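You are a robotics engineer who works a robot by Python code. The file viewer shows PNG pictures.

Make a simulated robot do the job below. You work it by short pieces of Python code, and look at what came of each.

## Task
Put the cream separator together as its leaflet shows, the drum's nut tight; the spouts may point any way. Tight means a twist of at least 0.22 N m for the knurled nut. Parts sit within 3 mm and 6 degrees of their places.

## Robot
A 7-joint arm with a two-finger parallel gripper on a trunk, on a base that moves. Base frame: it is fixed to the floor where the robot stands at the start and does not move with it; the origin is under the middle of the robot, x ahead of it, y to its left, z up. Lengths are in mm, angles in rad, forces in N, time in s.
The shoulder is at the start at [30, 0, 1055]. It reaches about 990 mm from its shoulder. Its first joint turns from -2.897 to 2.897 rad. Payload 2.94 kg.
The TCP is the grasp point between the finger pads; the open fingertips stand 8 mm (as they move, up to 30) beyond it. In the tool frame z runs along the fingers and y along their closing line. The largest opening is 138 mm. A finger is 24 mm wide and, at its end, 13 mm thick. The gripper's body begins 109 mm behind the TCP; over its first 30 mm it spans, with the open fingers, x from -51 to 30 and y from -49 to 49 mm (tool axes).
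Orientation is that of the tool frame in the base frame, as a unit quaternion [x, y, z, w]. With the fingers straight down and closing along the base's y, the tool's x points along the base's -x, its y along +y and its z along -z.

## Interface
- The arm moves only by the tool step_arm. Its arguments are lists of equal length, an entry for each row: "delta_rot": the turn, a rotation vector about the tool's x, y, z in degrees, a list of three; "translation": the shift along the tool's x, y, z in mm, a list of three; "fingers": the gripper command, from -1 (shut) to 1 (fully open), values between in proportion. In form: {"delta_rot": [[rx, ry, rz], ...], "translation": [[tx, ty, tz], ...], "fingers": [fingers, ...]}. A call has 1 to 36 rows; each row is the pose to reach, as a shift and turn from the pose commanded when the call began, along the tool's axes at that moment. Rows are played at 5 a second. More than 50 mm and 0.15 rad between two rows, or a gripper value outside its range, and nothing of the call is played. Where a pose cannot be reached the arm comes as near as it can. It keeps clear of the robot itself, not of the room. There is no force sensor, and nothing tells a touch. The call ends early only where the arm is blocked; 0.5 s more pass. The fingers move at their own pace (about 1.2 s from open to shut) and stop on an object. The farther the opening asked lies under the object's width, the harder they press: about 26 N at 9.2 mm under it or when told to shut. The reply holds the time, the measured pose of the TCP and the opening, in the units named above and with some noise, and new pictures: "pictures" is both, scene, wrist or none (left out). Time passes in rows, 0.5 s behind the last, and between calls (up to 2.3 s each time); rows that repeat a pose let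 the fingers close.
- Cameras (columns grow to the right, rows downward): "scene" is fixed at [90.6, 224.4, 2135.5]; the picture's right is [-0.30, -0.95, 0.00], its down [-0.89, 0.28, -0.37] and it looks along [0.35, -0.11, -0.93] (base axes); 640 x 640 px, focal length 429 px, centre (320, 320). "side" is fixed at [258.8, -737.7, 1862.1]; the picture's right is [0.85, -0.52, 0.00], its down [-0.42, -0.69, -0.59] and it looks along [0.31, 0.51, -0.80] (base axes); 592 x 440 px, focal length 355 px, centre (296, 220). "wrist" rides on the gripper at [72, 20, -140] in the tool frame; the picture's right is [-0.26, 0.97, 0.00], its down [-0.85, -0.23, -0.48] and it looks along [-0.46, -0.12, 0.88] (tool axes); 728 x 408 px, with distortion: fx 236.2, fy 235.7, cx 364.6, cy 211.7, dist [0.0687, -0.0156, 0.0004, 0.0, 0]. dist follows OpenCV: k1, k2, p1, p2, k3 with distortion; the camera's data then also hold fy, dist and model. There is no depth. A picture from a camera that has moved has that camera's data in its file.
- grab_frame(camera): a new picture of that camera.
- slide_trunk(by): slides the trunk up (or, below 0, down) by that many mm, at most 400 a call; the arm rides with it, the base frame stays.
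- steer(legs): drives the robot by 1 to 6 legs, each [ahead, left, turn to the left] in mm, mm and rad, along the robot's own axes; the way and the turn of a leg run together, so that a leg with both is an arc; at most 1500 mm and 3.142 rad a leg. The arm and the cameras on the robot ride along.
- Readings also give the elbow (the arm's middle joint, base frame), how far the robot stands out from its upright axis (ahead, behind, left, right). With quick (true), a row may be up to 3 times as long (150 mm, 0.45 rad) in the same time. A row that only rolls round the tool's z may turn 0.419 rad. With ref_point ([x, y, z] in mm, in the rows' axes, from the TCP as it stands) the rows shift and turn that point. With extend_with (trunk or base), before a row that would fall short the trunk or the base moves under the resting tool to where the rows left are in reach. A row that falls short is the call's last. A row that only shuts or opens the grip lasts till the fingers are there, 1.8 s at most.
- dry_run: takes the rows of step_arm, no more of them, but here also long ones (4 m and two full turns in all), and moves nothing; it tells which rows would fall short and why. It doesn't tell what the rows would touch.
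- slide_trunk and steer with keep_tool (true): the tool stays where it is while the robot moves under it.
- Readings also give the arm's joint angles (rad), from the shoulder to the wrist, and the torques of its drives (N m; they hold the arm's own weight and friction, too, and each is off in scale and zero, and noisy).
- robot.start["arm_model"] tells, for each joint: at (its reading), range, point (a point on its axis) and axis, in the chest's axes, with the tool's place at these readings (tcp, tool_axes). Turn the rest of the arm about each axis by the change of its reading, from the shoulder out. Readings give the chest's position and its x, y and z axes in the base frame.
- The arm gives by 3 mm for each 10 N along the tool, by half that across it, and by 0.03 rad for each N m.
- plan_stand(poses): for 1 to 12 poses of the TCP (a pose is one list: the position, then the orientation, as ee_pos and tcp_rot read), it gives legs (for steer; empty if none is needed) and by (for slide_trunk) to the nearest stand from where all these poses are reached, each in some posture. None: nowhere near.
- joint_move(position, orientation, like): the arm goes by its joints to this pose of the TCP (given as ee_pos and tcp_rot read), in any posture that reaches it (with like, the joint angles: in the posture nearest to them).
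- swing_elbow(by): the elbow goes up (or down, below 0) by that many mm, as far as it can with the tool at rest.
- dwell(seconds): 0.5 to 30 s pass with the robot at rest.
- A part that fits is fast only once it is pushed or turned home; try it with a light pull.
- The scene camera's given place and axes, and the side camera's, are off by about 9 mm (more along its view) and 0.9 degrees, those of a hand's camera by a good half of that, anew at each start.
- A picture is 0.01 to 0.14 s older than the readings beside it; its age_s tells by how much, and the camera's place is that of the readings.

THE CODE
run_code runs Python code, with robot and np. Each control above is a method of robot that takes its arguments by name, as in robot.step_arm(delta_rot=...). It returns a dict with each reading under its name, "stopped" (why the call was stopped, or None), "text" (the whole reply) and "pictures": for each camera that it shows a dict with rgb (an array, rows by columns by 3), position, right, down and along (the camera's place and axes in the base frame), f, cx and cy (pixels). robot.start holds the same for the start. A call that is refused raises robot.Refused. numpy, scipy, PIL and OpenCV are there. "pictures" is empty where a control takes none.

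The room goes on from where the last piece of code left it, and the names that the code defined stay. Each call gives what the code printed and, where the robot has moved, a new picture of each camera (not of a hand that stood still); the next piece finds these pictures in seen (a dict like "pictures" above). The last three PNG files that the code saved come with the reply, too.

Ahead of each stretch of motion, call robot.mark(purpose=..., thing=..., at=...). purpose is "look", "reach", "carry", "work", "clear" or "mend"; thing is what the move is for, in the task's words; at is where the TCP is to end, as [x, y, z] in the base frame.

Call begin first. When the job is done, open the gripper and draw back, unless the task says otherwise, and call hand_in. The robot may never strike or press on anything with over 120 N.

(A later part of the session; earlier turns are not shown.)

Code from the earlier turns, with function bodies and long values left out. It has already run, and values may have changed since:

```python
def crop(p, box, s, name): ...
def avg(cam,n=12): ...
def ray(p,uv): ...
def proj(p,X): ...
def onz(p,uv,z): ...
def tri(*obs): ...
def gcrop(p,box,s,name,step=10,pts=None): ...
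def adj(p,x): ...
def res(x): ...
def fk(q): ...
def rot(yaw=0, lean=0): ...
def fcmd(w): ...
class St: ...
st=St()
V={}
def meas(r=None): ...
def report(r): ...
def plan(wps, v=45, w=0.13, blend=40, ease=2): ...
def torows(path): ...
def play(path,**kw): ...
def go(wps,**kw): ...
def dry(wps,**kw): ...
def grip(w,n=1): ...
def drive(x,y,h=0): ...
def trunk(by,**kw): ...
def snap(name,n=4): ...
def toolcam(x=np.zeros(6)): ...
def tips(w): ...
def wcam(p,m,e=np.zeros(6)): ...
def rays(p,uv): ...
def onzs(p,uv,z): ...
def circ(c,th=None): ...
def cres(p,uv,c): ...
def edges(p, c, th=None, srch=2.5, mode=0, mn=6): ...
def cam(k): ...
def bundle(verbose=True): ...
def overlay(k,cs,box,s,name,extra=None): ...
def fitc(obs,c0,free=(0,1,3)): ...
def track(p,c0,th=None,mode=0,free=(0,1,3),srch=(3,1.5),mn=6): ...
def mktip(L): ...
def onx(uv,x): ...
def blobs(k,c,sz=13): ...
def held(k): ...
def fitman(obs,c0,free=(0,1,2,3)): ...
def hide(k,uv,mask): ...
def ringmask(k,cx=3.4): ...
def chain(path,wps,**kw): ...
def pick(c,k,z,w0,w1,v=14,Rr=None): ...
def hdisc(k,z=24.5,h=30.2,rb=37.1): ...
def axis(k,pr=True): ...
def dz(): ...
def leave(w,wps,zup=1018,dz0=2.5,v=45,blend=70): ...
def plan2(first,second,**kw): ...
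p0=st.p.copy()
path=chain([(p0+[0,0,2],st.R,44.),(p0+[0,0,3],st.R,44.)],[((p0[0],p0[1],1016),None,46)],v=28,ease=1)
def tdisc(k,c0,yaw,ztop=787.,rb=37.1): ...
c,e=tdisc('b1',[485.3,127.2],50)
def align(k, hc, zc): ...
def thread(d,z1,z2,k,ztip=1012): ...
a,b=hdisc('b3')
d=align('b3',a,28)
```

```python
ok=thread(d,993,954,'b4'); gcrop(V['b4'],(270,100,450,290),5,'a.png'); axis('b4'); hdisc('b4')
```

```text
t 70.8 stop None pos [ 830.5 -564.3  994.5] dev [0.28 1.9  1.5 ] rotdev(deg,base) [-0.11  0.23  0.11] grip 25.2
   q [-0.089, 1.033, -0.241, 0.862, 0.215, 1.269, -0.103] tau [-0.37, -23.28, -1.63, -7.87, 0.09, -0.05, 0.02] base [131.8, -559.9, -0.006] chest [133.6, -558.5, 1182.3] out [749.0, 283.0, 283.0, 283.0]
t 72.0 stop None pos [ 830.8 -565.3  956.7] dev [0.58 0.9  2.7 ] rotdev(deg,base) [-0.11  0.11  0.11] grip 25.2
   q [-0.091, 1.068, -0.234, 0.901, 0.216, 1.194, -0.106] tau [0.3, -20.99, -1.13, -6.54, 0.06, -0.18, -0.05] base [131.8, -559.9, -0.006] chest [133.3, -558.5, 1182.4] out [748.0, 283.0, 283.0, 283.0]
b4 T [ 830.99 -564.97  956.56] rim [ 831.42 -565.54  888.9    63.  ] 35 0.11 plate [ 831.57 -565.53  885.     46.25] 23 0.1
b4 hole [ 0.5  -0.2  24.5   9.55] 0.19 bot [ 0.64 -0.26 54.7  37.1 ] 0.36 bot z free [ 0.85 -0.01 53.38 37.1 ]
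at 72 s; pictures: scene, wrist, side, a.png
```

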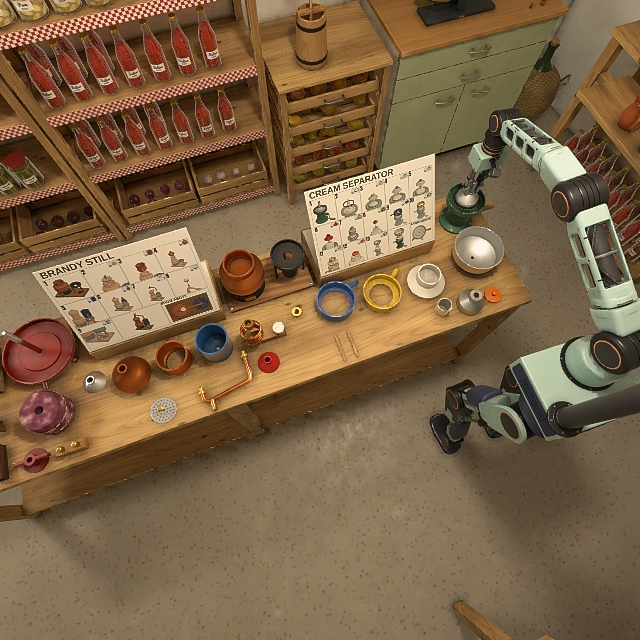

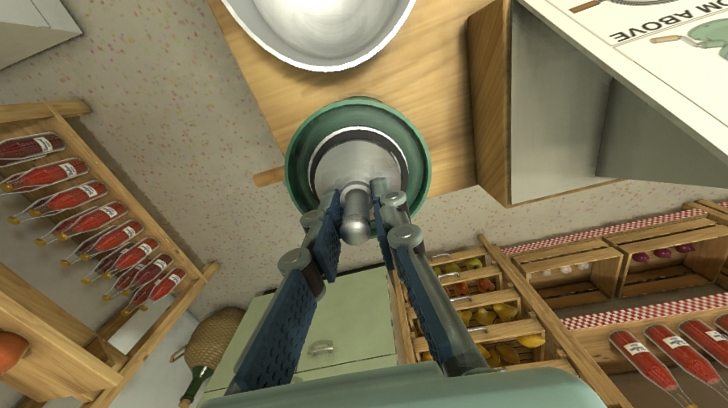

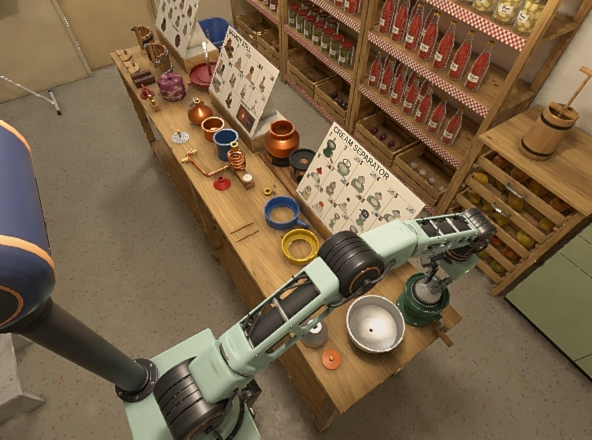

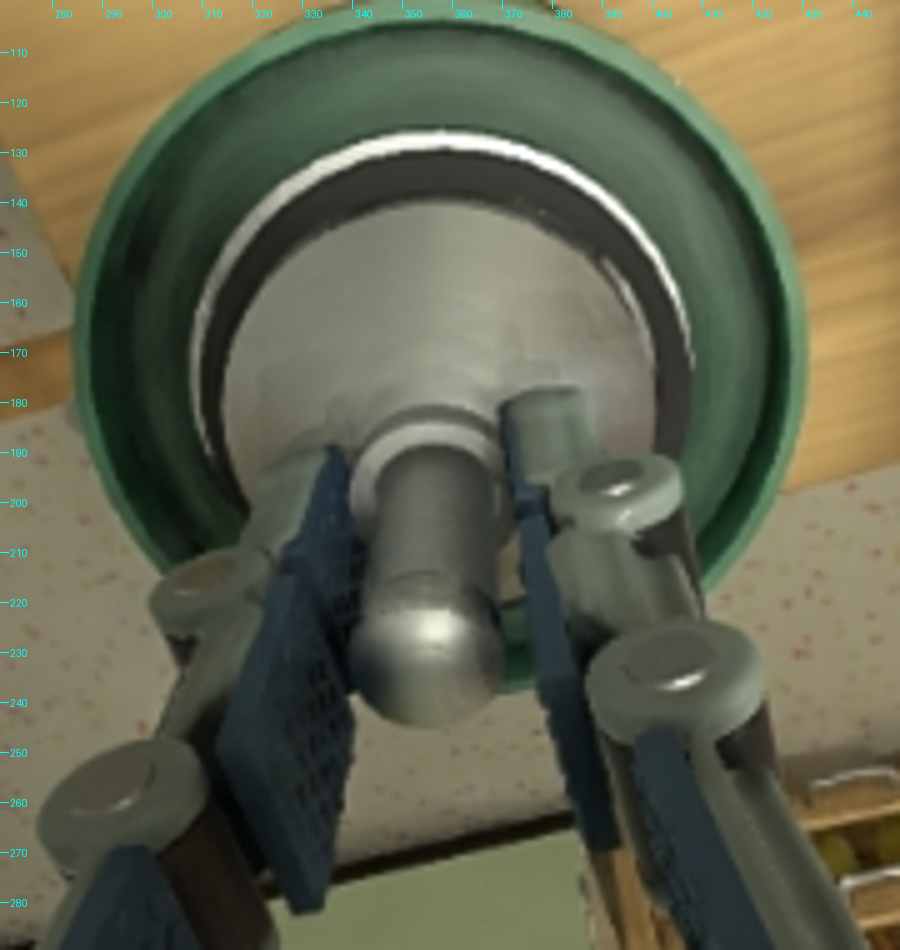

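```python
print('coil',tri((cam('S'),(248,322)),(cam('D'),(233.7,143.5))),'bag',tri((cam('S'),(38,410)),(cam('D'),(169,78))))
def letgo(w,z=1016):
    p0=st.p.copy()
    return chain([(p0+[0,0,2],st.R,float(w)),(p0+[0,0,3],st.R,float(w))],[((p0[0],p0[1],z),None,w)],v=28,ease=1)
robot.mark(purpose='clear',thing='second grey disc',at=[831,-565,1020])
play(letgo(46)); snap('b5'); gcrop(V['b5'],(290,90,430,230),5,'a.png')
robot.mark(purpose='reach',thing='third grey disc',at=[619.5,810,811])
go([((680,-520,1025),rot(12),None),((640,-150,990),rot(38),None)],blend=110)
drive(95,400)
snap('c1'); gcrop(V['c1'],(280,90,440,240),5,'b.png')
```

```text
coil (array([597.04, 274.89, 920.37]), array([0.51, 0.51])) bag (array([544.94, 934.9 , 853.18]), array([0.52, 0.52]))
t 73.6 stop None pos [ 829.3 -566.5 1018.3] dev [-0.92 -0.3   2.3 ] rotdev(deg,base) [-0.11  0.    0.11] grip 46.3
   q [-0.086, 1.004, -0.236, 0.848, 0.204, 1.309, -0.099] tau [0.05, -22.36, -1.35, -8.4, 0.04, 0.08, 0.04] base [131.8, -559.9, -0.006] chest [133.5, -558.5, 1182.3] out [748.0, 283.0, 283.0, 283.0]
t 76.9 stop None pos [ 640.  -149.7  989.3] dev [ 0.   0.3 -0.7] rotdev(deg,base) [ 0.07  0.15 -0.08] grip 46.3
   q [-0.749, 0.878, -0.075, 1.154, 0.066, 1.112, 0.01] tau [0.57, -21.12, -0.34, -7.77, 0.18, -0.11, -0.01] base [131.8, -559.9, -0.006] chest [134.2, -557.4, 1184.2] out [559.0, 283.0, 464.0, 283.0]
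t 85.6 stop None pos [596.  825.3 989.6] dev [0. 0. 0.] rotdev(deg,base) [0. 0. 0.] grip 46.3
   q [-0.749, 0.876, -0.075, 1.159, 0.066, 1.107, 0.009] tau [0.35, -20.96, -0.7, -7.94, 0.07, 0.07, -0.02] base [90.6, 415.8, 0.0] chest [91.1, 415.9, 1182.5] out [559.0, 283.0, 464.0, 283.0]
at 86 s; pictures: scene, wrist, side, a.png, b.png
```

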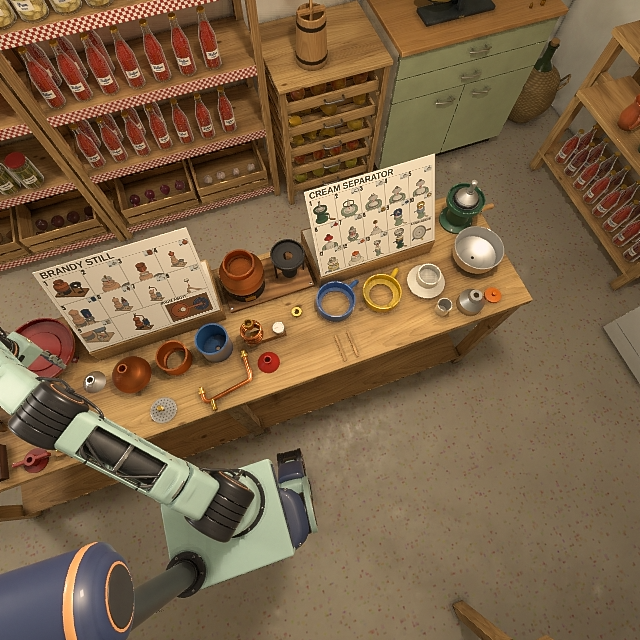

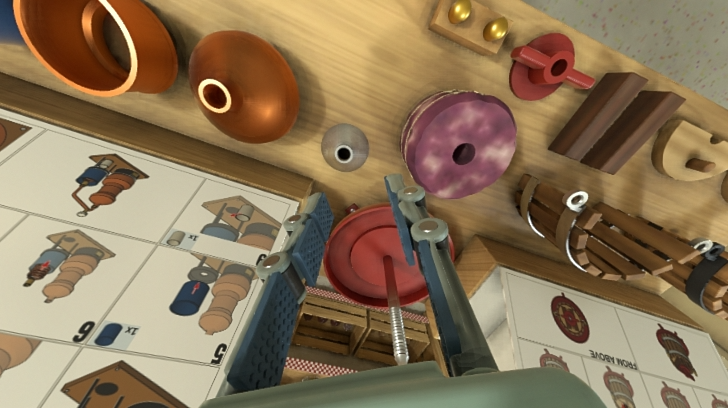

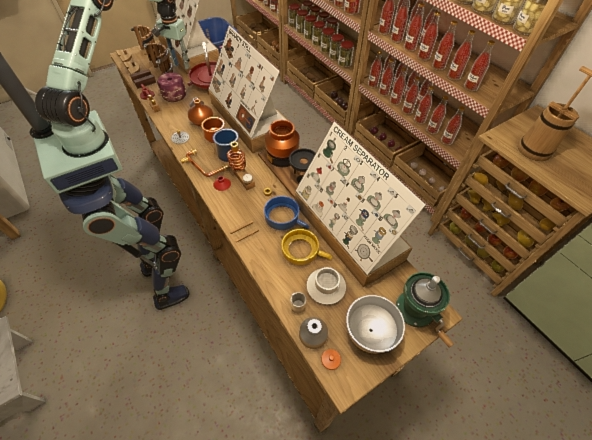

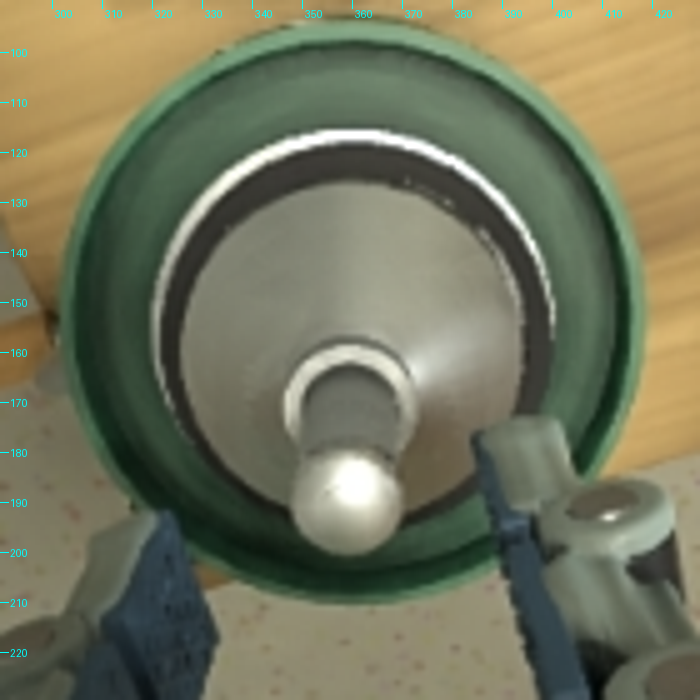

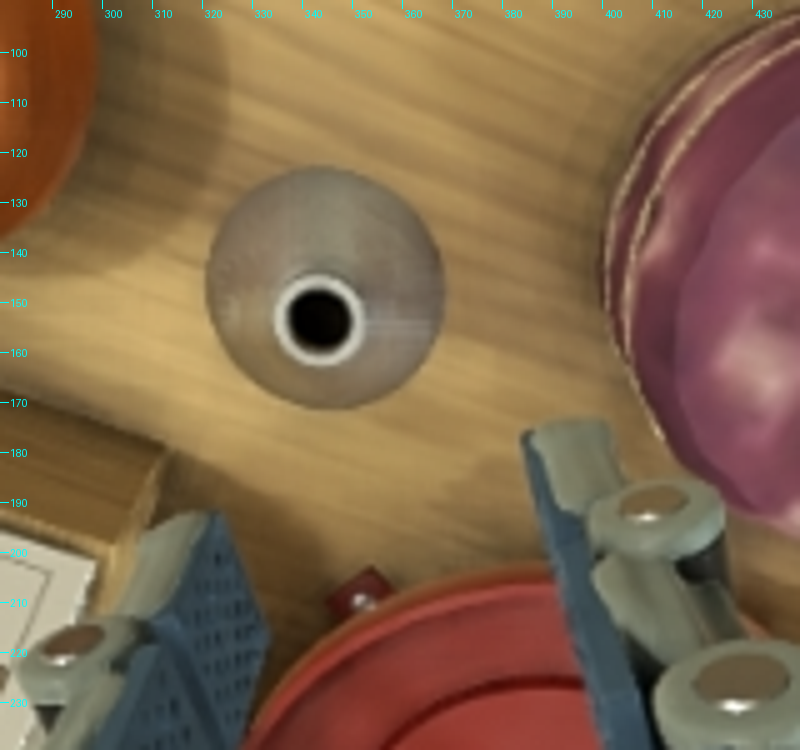

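```python
c,e=tdisc('c1',[619.5,810.2],38)
off=cam('c1')['T']-st.p
go([((c[0]-off[0],c[1]-off[1],900),None,None),((c[0]-off[0],c[1]-off[1],845),None,None)],v=35,blend=40)
snap('c2'); c2,e=tdisc('c2',c,38); gcrop(V['c2'],(280,90,440,240),5,'b.png')
if e<.4 and np.linalg.norm(c2-c)<3:
    pick(c2,'c2',811,42,17,v=14)
    snap('c3'); gcrop(V['c3'],(290,130,430,260),5,'a.png'); hdisc('c3')
```

```text
c1 T [597.23 825.19 989.37] hole [618.21 809.03 787.     9.21] 0.11 top [618.42 809.07 787.    12.95] 0.08 bot [618.23 808.94 757.    37.06] 0.13
t 87.4 stop None pos [616.7 809.7 844.3] dev [-0.36  0.58 -0.7 ] rotdev(deg,base) [0.07 0.15 0.  ] grip 46.3
   q [-0.695, 1.122, -0.056, 1.124, 0.068, 0.897, -0.033] tau [0.54, -22.77, -0.27, -6.96, 0.12, -0.11, -0.03] base [90.7, 415.8, 0.0] chest [91.3, 415.5, 1182.5] out [581.0, 283.0, 448.0, 283.0]
c2 T [618.6  809.43 844.2 ] hole [617.44 809.04 787.     9.14] 0.11 top [617.93 809.21 787.    13.04] 0.11 bot [617.95 809.12 757.    36.94] 0.35
t 89.4 stop None pos [617.  808.9 811.2] dev [0.78 0.09 0.2 ] rotdev(deg,base) [-0.07 -0.15  0.15] grip 24.9
   q [-0.696, 1.183, -0.054, 1.107, 0.066, 0.85, -0.028] tau [0.77, -21.0, -0.14, -6.39, 0.19, -0.03, -0.07] base [90.6, 415.8, 0.0] chest [90.9, 415.4, 1182.5] out [580.0, 283.0, 448.0, 283.0]
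c3 hole [-0.58 -0.25 24.5   9.55] 0.36 bot [-0.59 -0.26 54.7  37.1 ] 0.28 bot z free [-0.53 -0.2  54.18 37.1 ]
at 89 s; pictures: scene, wrist, side, b.png, a.png
```

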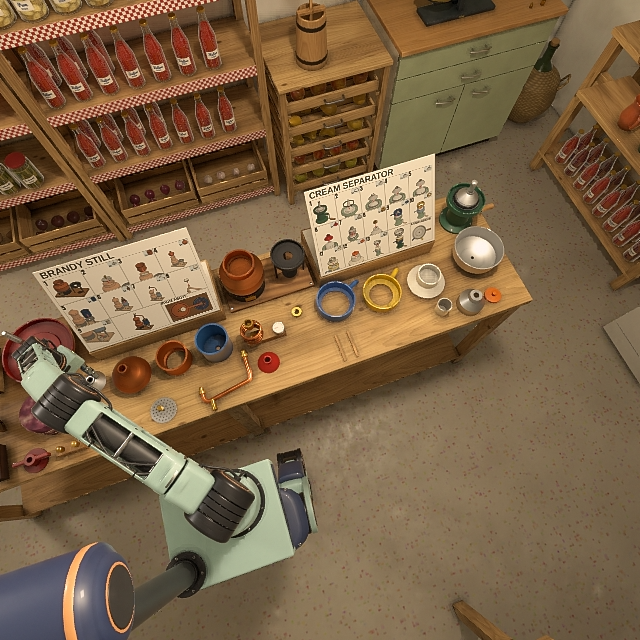

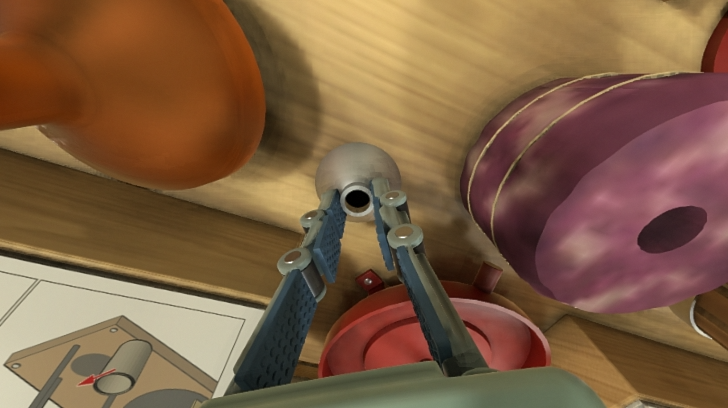

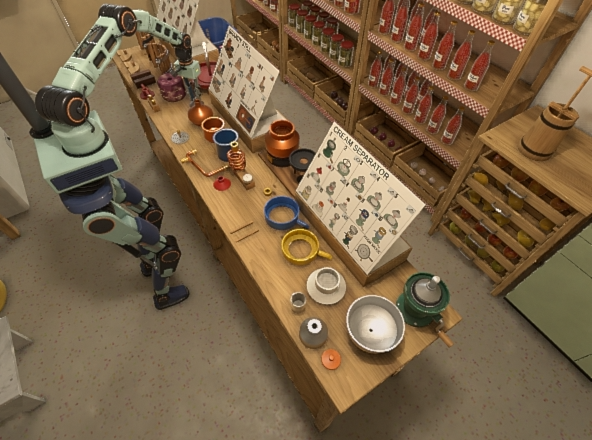

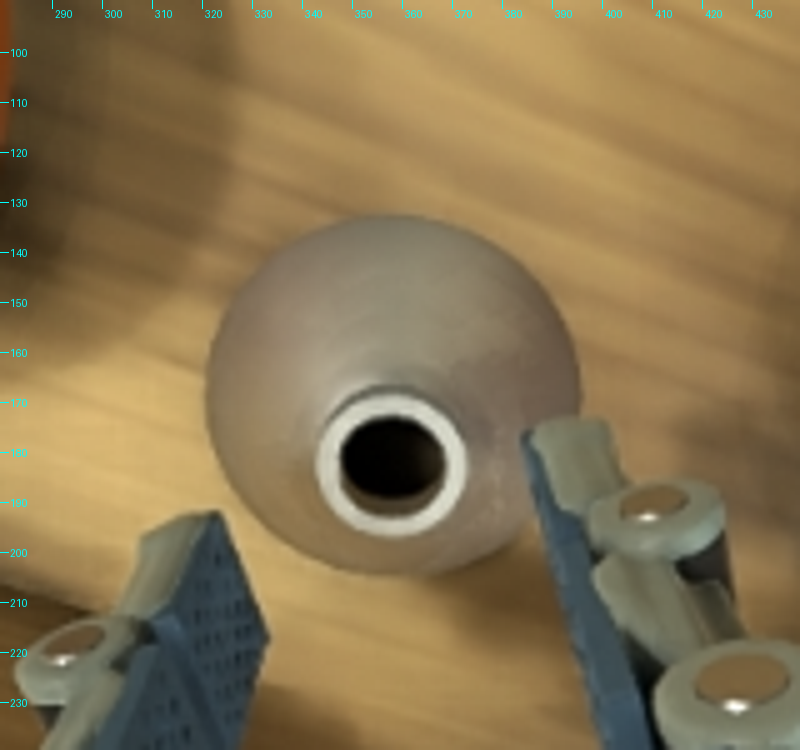

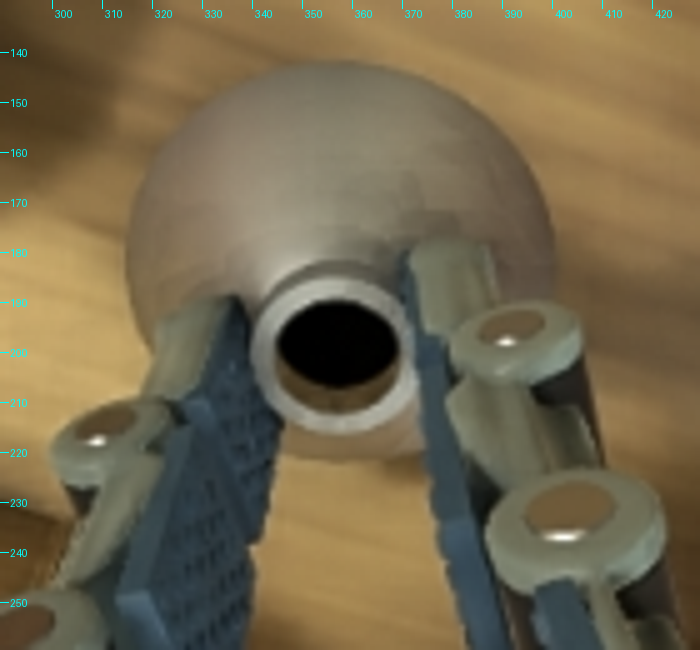

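```python
robot.mark(purpose='carry',thing='third grey disc onto the spindle',at=[831,-565,966])
go([((616,809,920),None,None),((590,790,1035),None,None)],v=38,blend=60)
drive(133,-555)
go([((680,-520,1050),rot(8),None),((830,-565,1050),rot(0),None),((830,-565,1040),None,None)],blend=90,v=44)
snap('c4'); gcrop(V['c4'],(280,80,440,260),5,'a.png')
a,b=hdisc('c4'); d=align('c4',a,28); st.dz0=cam('c4')['T'][2]-st.p[2]
```

```text
t 91.4 stop None pos [ 589.7  790.9 1034.2] dev [-0.3  0.9 -0.8] rotdev(deg,base) [ 0.07 -0.22  0.15] grip 24.9
   q [-0.702, 0.74, -0.052, 1.276, 0.04, 1.124, -0.016] tau [0.58, -20.43, -0.5, -7.99, 0.12, 0.07, -0.04] base [90.6, 415.8, 0.0] chest [91.1, 415.5, 1182.5] out [552.0, 283.0, 428.0, 283.0]
t 100.0 stop None pos [ 634.5 -160.8 1032. ] dev [0. 0. 0.] rotdev(deg,base) [0. 0. 0.] grip 24.9
   q [-0.702, 0.742, -0.052, 1.274, 0.04, 1.124, -0.016] tau [-0.04, -19.39, -0.89, -8.13, 0.0, 0.13, 0.04] base [133.6, -533.7, 0.001] chest [134.7, -532.1, 1183.4] out [552.0, 283.0, 428.0, 283.0]
t 103.2 stop None pos [ 828.5 -564.4 1040.1] dev [-1.5  0.6  0.1] rotdev(deg,base) [-0.23  0.23  0.23] grip 24.9
   q [-0.042, 0.979, -0.223, 0.826, 0.185, 1.354, -0.126] tau [-0.06, -22.61, -1.34, -7.99, 0.06, -0.05, -0.06] base [133.6, -533.8, 0.001] chest [134.7, -532.4, 1183.4] out [745.0, 283.0, 283.0, 283.0]
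c4 hole [-0.48 -0.23 24.5   9.55] 0.08 bot [-0.45 -0.34 54.7  37.1 ] 0.32 bot z free [-0.34 -0.26 53.96 37.1 ]
c4 T [ 829.7  -564.41 1040.93] rim [ 831.17 -565.23  888.9    63.  ] 35 0.11 plate [ 831.18 -565.15  885.     46.25] 23 0.2
shift [ 1.07 -0.48]
at 103 s; pictures: scene, wrist, side, a.png
```

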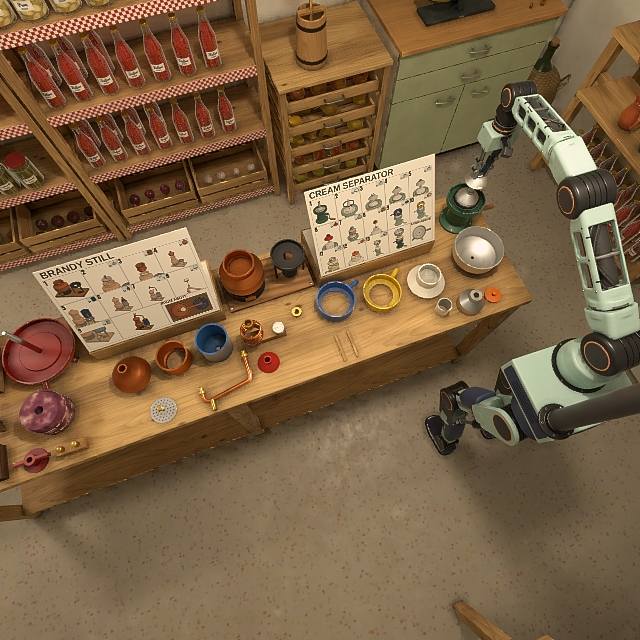

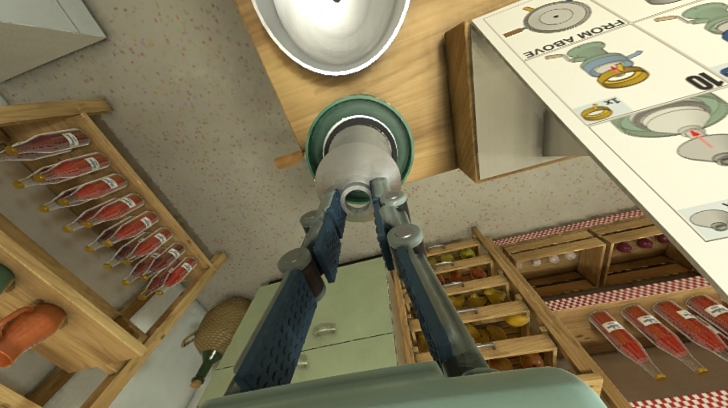

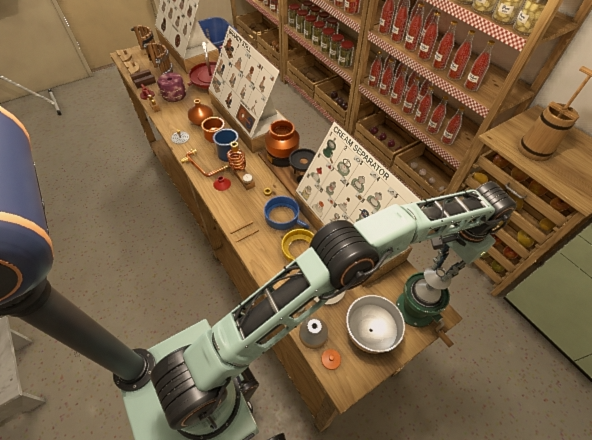

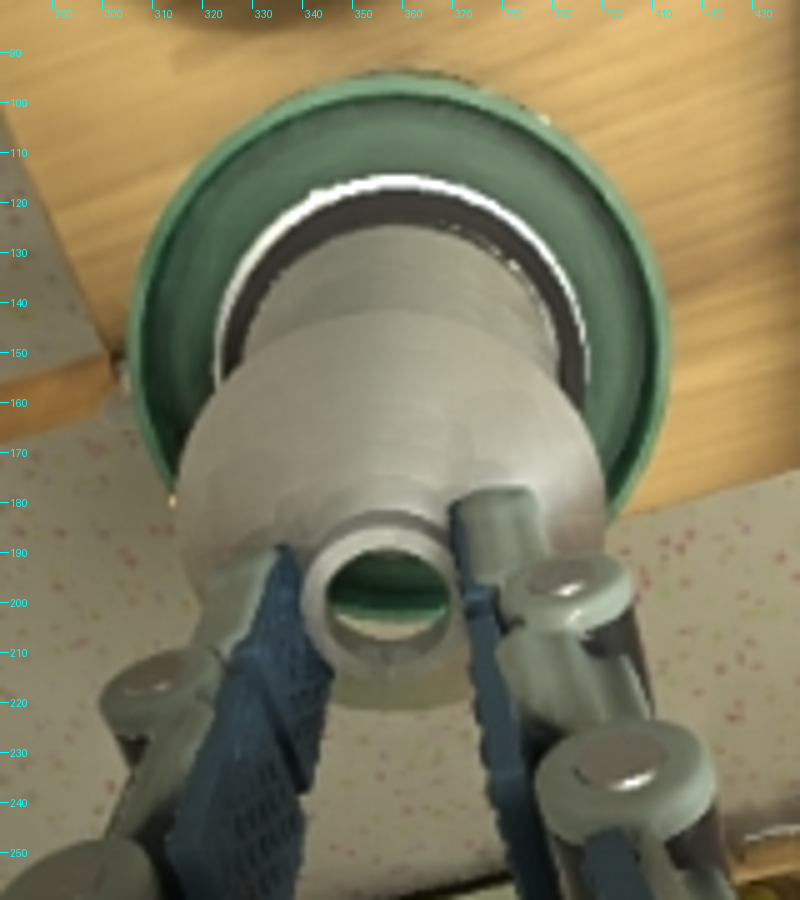

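```python
ok=thread(d,993,963.5,'c5'); gcrop(V['c5'],(270,100,450,290),5,'a.png'); axis('c5'); hdisc('c5')
# red disc, from earlier views
p=cam('b2')
X=tri((cam('b2'),(460.3,293.3)),(cam('start'),(710.3,167.5))); print(X)
gcrop(V['b2'],(410,225,500,320),9,'b.png')
```

```text
t 104.9 stop None pos [ 830.4 -564.2  994.2] dev [-0.67  1.28  1.2 ] rotdev(deg,base) [-0.23  0.11  0.23] grip 24.9
   q [-0.044, 1.019, -0.215, 0.881, 0.188, 1.258, -0.131] tau [0.51, -22.07, -1.53, -8.57, 0.03, 0.11, 0.0] base [133.6, -533.8, 0.001] chest [134.7, -532.4, 1183.4] out [746.0, 283.0, 283.0, 283.0]
t 106.0 stop None pos [ 830.  -564.5  965.8] dev [-1.07  0.98  2.3 ] rotdev(deg,base) [-0.23  0.11  0.23] grip 24.9
   q [-0.056, 1.051, -0.243, 0.909, 0.222, 1.203, -0.148] tau [-1.09, -20.61, -1.27, -7.29, 0.25, -0.12, 0.04] base [133.6, -533.8, 0.001] chest [135.6, -533.5, 1183.9] out [745.0, 283.0, 283.0, 283.0]
c5 T [ 830.14 -564.2   966.16] rim [ 830.97 -564.15  888.9    63.  ] 35 0.11 plate [ 831.07 -564.18  885.     46.25] 23 0.11
c5 hole [-0.41 -0.25 24.5   9.55] 0.15 bot [ 1.91  1.51 54.7  37.1 ] 0.74 bot z free [ 2.49  1.88 50.86 37.1 ]
(array([509.81, 258.38, 790.98]), array([0.19, 0.19]))
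at 106 s; pictures: scene, wrist, side, a.png, b.png
```

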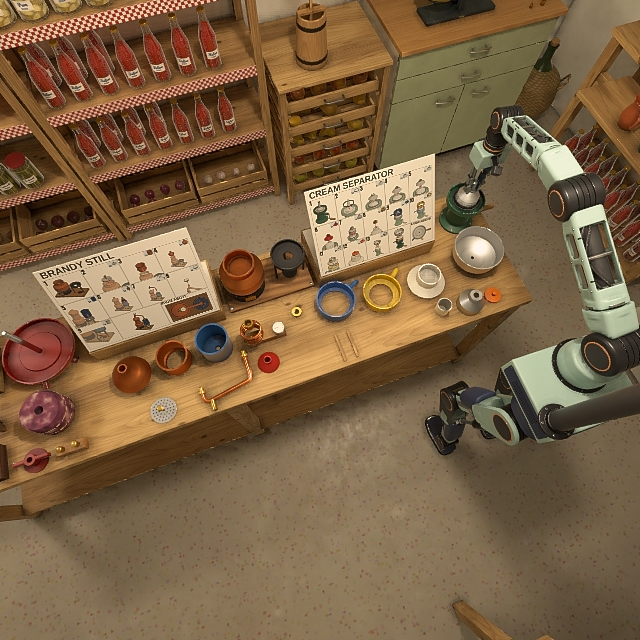

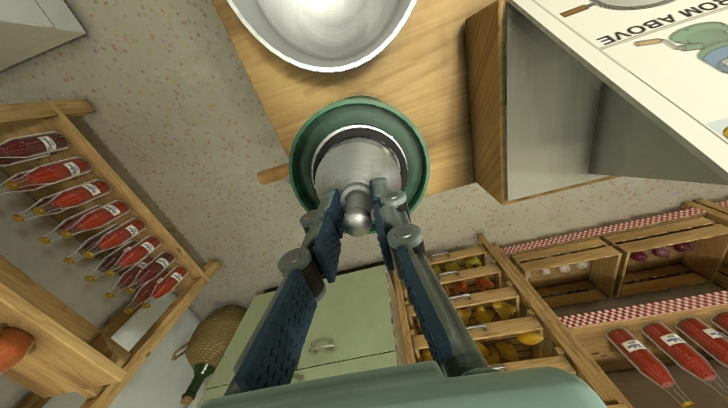

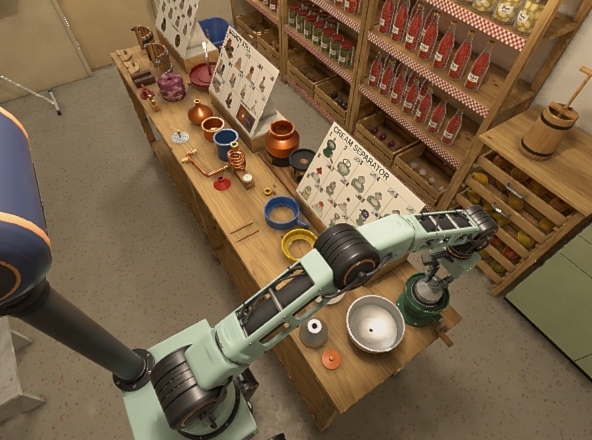

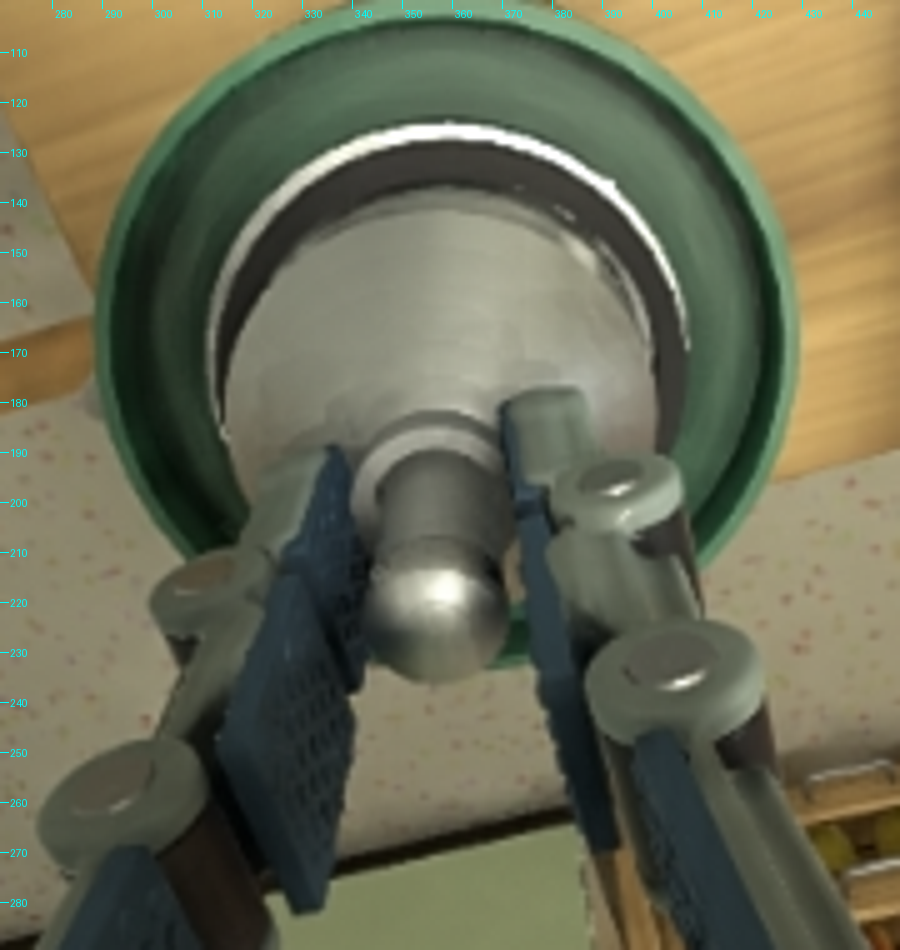

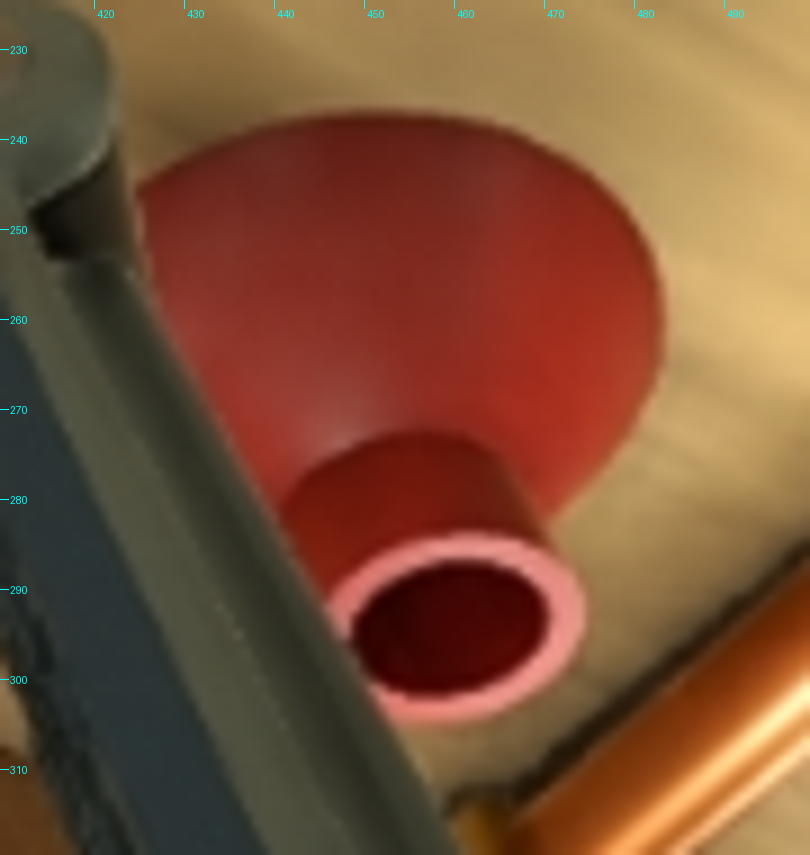

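```python
p=cam('b2')
cb=track(p,[509,256,757,37.1],np.r_[150:330:4],0,srch=(5,3,2),free=(0,1))[0]
ch=track(p,[cb[0],cb[1],795,9.55],None,1,srch=(5,3,2),free=(2,3))[0]; print(cb,ch)
robot.mark(purpose='clear',thing='third grey disc',at=[831,-565,1020])
play(letgo(46)); snap('c6'); gcrop(V['c6'],(290,90,430,230),5,'a.png')
robot.mark(purpose='reach',thing='red top disc',at=[509,256,816])
go([((690,-520,1025),rot(3),None),((540,-200,970),rot(5),None),((518,-50,885),rot(5),None)],blend=90)
drive(122,-230)
snap('e1'); gcrop(V['e1'],(280,90,440,240),5,'b.png')
```

```text
[509.59 255.58 757.    37.1 ] [509.59 255.58 794.02   9.59]
t 107.6 stop None pos [ 830.1 -563.3 1017.4] dev [-0.97  2.18  1.4 ] rotdev(deg,base) [ 0.   -0.11  0.  ] grip 46.1
   q [-0.052, 1.0, -0.244, 0.862, 0.213, 1.299, -0.134] tau [0.54, -22.02, -1.66, -8.42, 0.07, 0.06, -0.01] base [133.6, -533.8, 0.001] chest [136.0, -533.4, 1183.8] out [746.0, 283.0, 283.0, 283.0]
t 111.4 stop None pos [517.2 -48.9 885.8] dev [-0.8  1.1  0.8] rotdev(deg,base) [-0.22 -0.12 -0.3 ] grip 46.1
   q [-1.026, 0.962, -0.14, 1.335, 0.145, 0.859, 0.771] tau [0.77, -20.96, -0.72, -6.64, 0.16, -0.04, -0.05] base [133.6, -533.8, 0.001] chest [135.9, -533.5, 1183.8] out [435.0, 283.0, 538.0, 283.0]
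t 114.6 stop None pos [503.4 251.  886.3] dev [0. 0. 0.] rotdev(deg,base) [0. 0. 0.] grip 46.1
   q [-1.026, 0.96, -0.138, 1.339, 0.145, 0.853, 0.771] tau [0.4, -21.02, -0.92, -6.49, 0.15, -0.12, -0.08] base [123.5, -234.9, 0.0] chest [123.8, -232.7, 1183.2] out [435.0, 283.0, 537.0, 283.0]
at 115 s; pictures: scene, wrist, side, a.png, b.png
```

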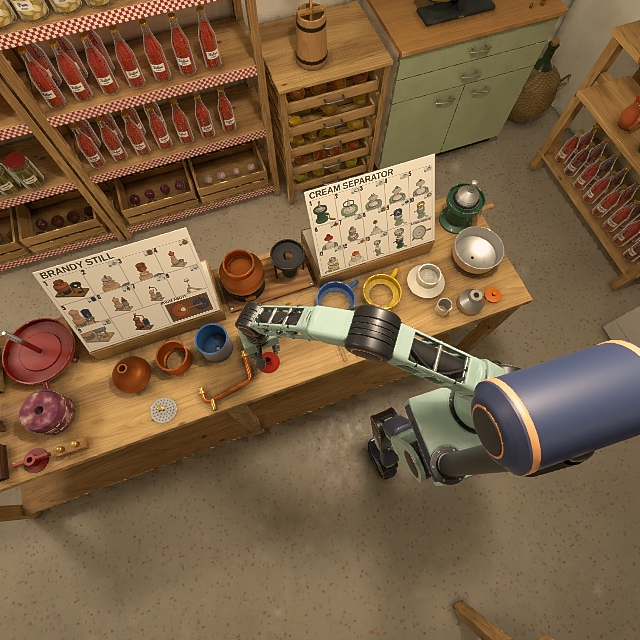

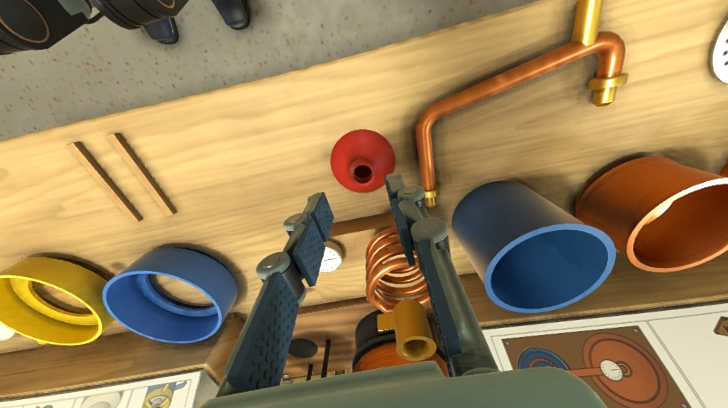

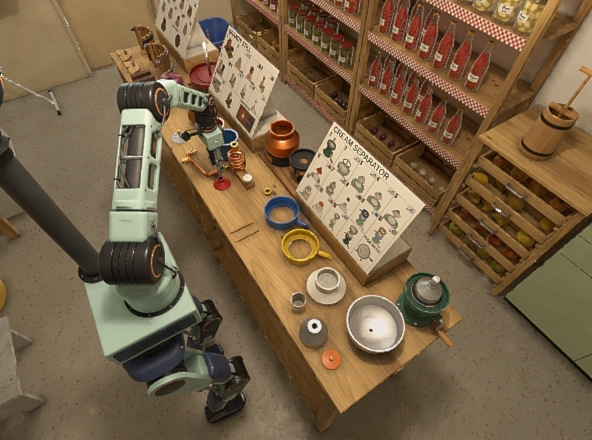

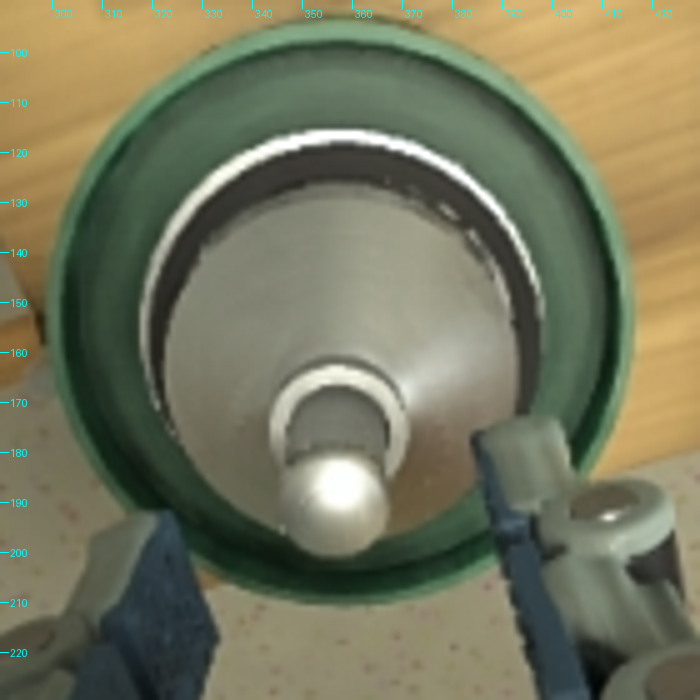

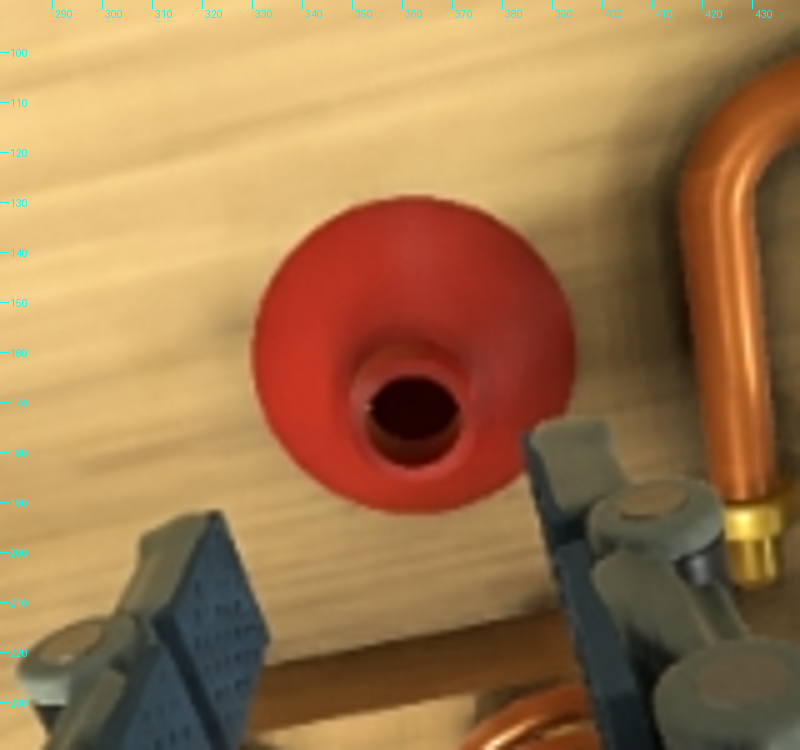

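```python
p=cam('e1')
cb=track(p,[509.6,255.6,757,37.1],np.r_[90:400:5],0,srch=(4,2))
ch=track(p,[*cb[0][:2],795,9.55],None,1,srch=(4,2),free=(2,3)); print(p['T'],cb[::2],ch[::2])
print('coil brass',tri((p,(416,348)),(cam('S'),(248,322)),(cam('D'),(233.7,143.5))))
pick(cb[0],'e1',815,42,17,v=18)
snap('e2'); gcrop(V['e2'],(290,130,430,260),5,'a.png'); hdisc('e2',20.5,38)
```

```text
[504.08 251.21 886.03] (array([508.04, 253.74, 757.  ,  36.98]), np.float64(0.12150238793236219)) (array([508.04, 253.74, 794.35,   9.63]), np.float64(0.3555009047700328))
coil brass (array([597.33, 275.67, 919.53]), array([0.68, 0.91, 0.5 ]))
t 116.7 stop None pos [509.1 256.1 815.4] dev [1.74 2.57 0.4 ] rotdev(deg,base) [ 0.12 -0.11  0.  ] grip 26.3
   q [-1.011, 1.105, -0.122, 1.278, 0.154, 0.768, 0.766] tau [0.29, -21.64, -1.05, -5.84, 0.07, -0.09, -0.02] base [123.5, -234.7, 0.0] chest [123.7, -232.3, 1183.2] out [439.0, 283.0, 540.0, 283.0]
e2 hole [-0.3  -0.16 20.5   9.55] 0.31 bot [-0.61 -0.33 58.5  37.1 ] 0.14 bot z free [-0.54 -0.27 58.03 37.1 ]
at 117 s; pictures: scene, wrist, side, a.png
```

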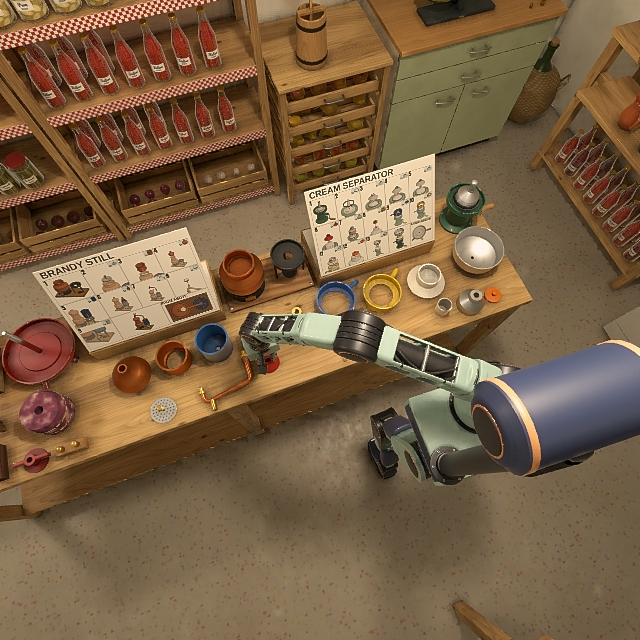

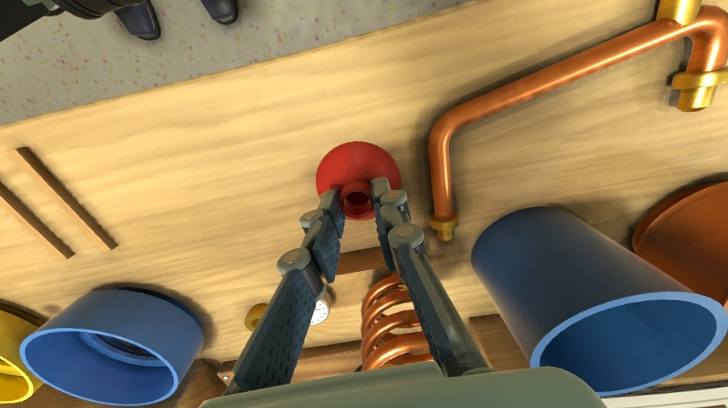

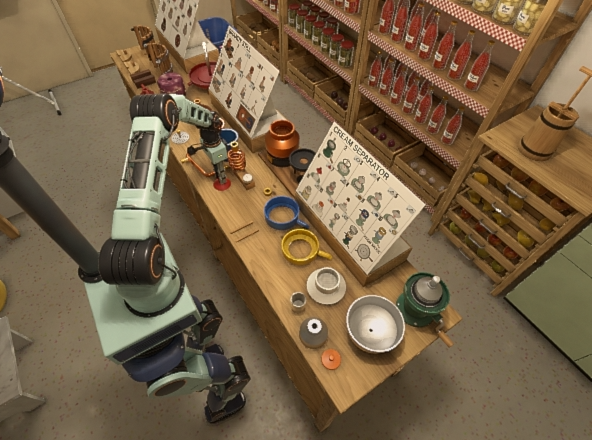

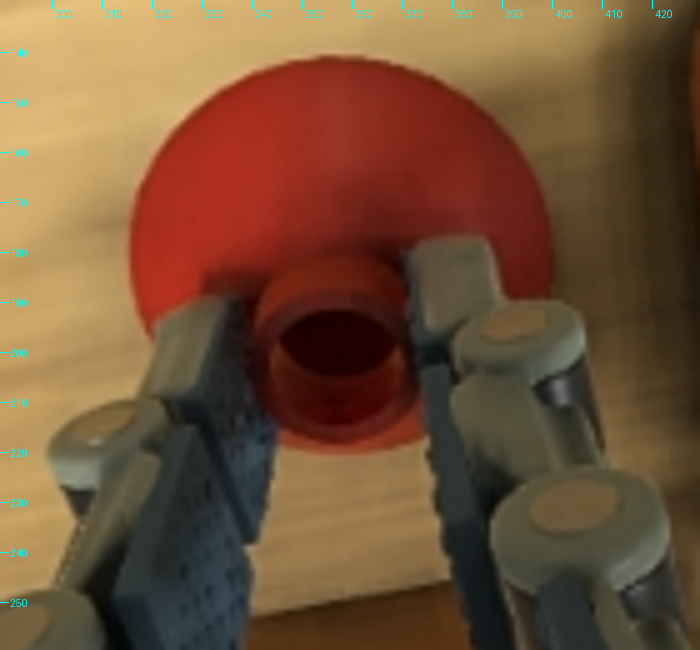

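```python
robot.mark(purpose='carry',thing='red top disc onto the spindle',at=[831,-565,980])
go([((506,252,905),None,None)],v=30,ease=1)
drive(135,-555)
go([((545,-230,1005),rot(4),None),((660,-520,1056),rot(1),None),((830.5,-565,1054),rot(0),None),((830.5,-565,1044),None,None)],blend=80,v=44)
snap('e3'); gcrop(V['e3'],(280,80,440,260),5,'a.png')
a,b=hdisc('e3',20.3,38); d=align('e3',(a+b)/2,35); st.dz0=cam('e3')['T'][2]-st.p[2]
```

```text
t 118.2 stop None pos [506.6 253.4 902.8] dev [ 0.6  1.4 -2.2] rotdev(deg,base) [ 0.12 -0.11  0.11] grip 26.3
   q [-1.019, 0.935, -0.134, 1.328, 0.136, 0.888, 0.773] tau [0.03, -20.4, -1.37, -6.9, 0.05, 0.06, 0.04] base [123.5, -234.7, 0.0] chest [123.7, -232.3, 1183.2] out [438.0, 283.0, 538.0, 283.0]
t 121.6 stop None pos [521.9 -70.7 902.5] dev [0. 0. 0.] rotdev(deg,base) [0. 0. 0.] grip 26.3
   q [-1.019, 0.935, -0.134, 1.326, 0.136, 0.888, 0.773] tau [-0.23, -20.41, -1.44, -7.34, -0.05, 0.13, 0.0] base [133.0, -553.9, 0.0] chest [134.1, -551.9, 1183.2] out [438.0, 283.0, 538.0, 283.0]
t 125.6 stop None pos [ 831.3 -563.2 1045.9] dev [0.8 1.8 1.9] rotdev(deg,base) [-0.23  0.    0.34] grip 26.3
   q [-0.082, 0.99, -0.244, 0.798, 0.206, 1.372, -0.103] tau [-0.28, -22.68, -1.65, -8.0, 0.01, -0.07, -0.05] base [132.9, -554.1, 0.0] chest [134.0, -552.3, 1183.1] out [749.0, 283.0, 283.0, 283.0]
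e3 hole [-0.25 -0.17 20.3   9.55] 0.41 bot [-0.49 -0.34 58.3  37.1 ] 0.24 bot z free [-0.35 -0.22 57.37 37.1 ]
e3 T [ 832.61 -563.69 1045.75] rim [ 830.65 -565.05  888.9    63.  ] 35 0.13 plate [ 830.73 -564.97  885.     46.25] 23 0.11
shift [-2.31 -0.96]
at 126 s; pictures: scene, wrist, side, a.png
```

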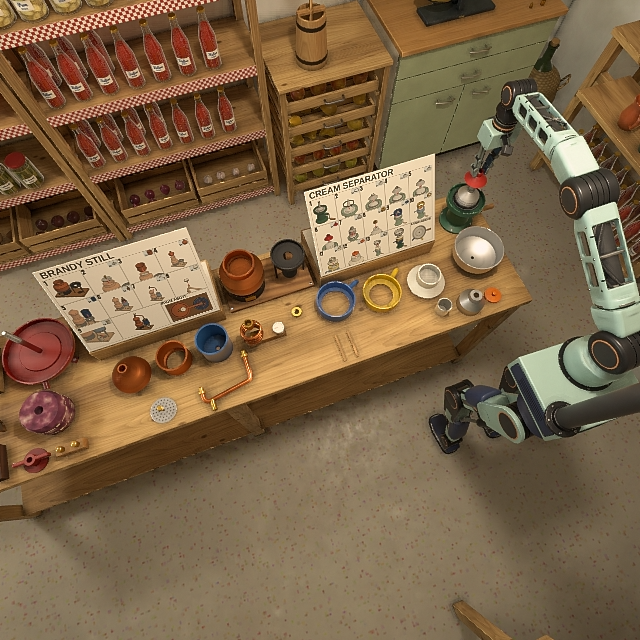

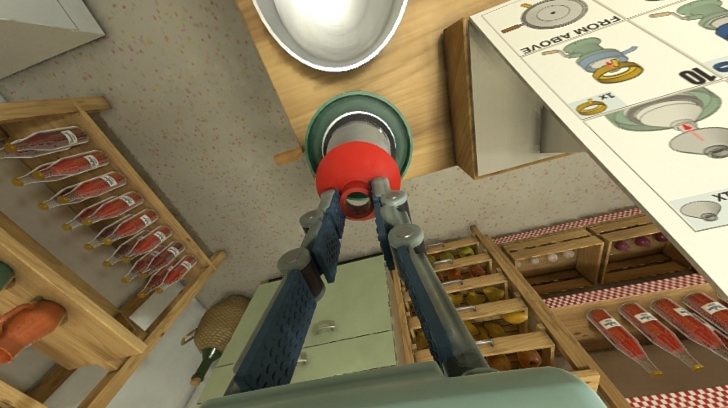

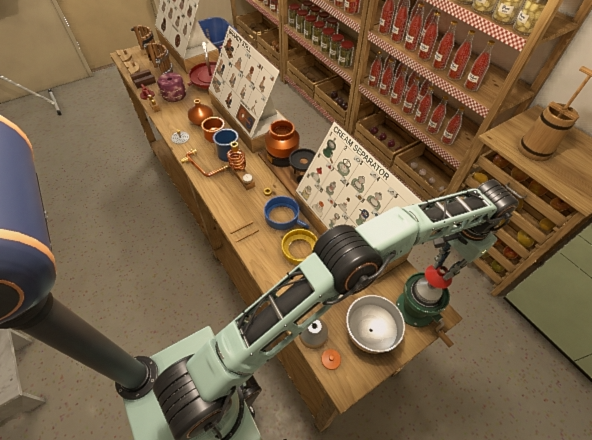

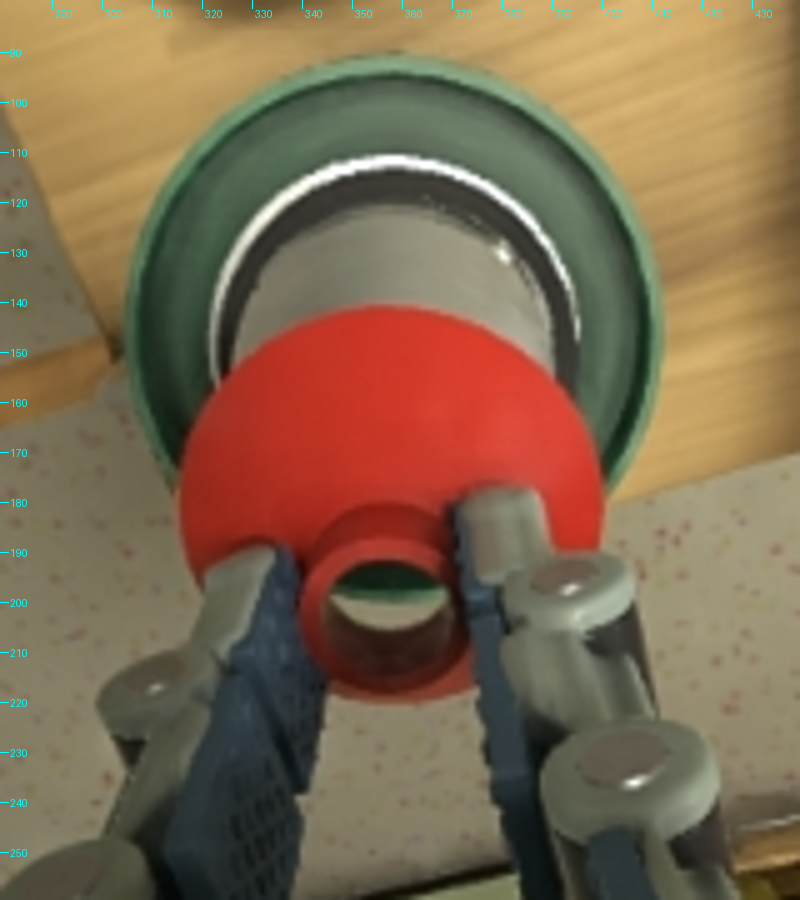

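```python
ok=thread(d,997,976,'e4',ztip=1016); gcrop(V['e4'],(270,100,450,290),5,'a.png'); axis('e4'); hdisc('e4',20.3,38)
gcrop(V['a1'],(0,15,215,180),5,'b.png')
```

```text
t 127.1 stop None pos [ 830.1 -564.4  997.4] dev [1.91 1.56 0.4 ] rotdev(deg,base) [-0.23  0.    0.34] grip 26.3
   q [-0.089, 1.014, -0.236, 0.892, 0.208, 1.255, -0.112] tau [-0.14, -22.97, -1.71, -7.74, 0.05, -0.02, -0.02] base [133.0, -554.1, 0.0] chest [134.2, -552.3, 1183.1] out [746.0, 283.0, 283.0, 283.0]
t 128.1 stop None pos [ 829.9 -564.5  979.9] dev [1.71 1.46 3.9 ] rotdev(deg,base) [-0.23 -0.23  0.23] grip 26.3
   q [-0.087, 1.035, -0.232, 0.902, 0.209, 1.222, -0.113] tau [0.27, -18.6, -1.03, -6.52, 0.09, -0.19, 0.03] base [133.0, -554.1, 0.0] chest [134.1, -553.9, 1183.6] out [746.0, 283.0, 283.0, 283.0]
e4 T [ 830.81 -564.48  979.97] rim [ 831.24 -565.35  888.9    63.  ] 35 0.1 plate [ 831.37 -565.34  885.     46.25] 23 0.2
e4 hole [ 4.81  2.58 20.3   9.55] 0.0 bot [-0.49 -0.42 58.3  37.1 ] 0.59 bot z free [-0.18 -0.18 56.44 37.1 ]
at 128 s; pictures: scene, wrist, side, a.png, b.png
```

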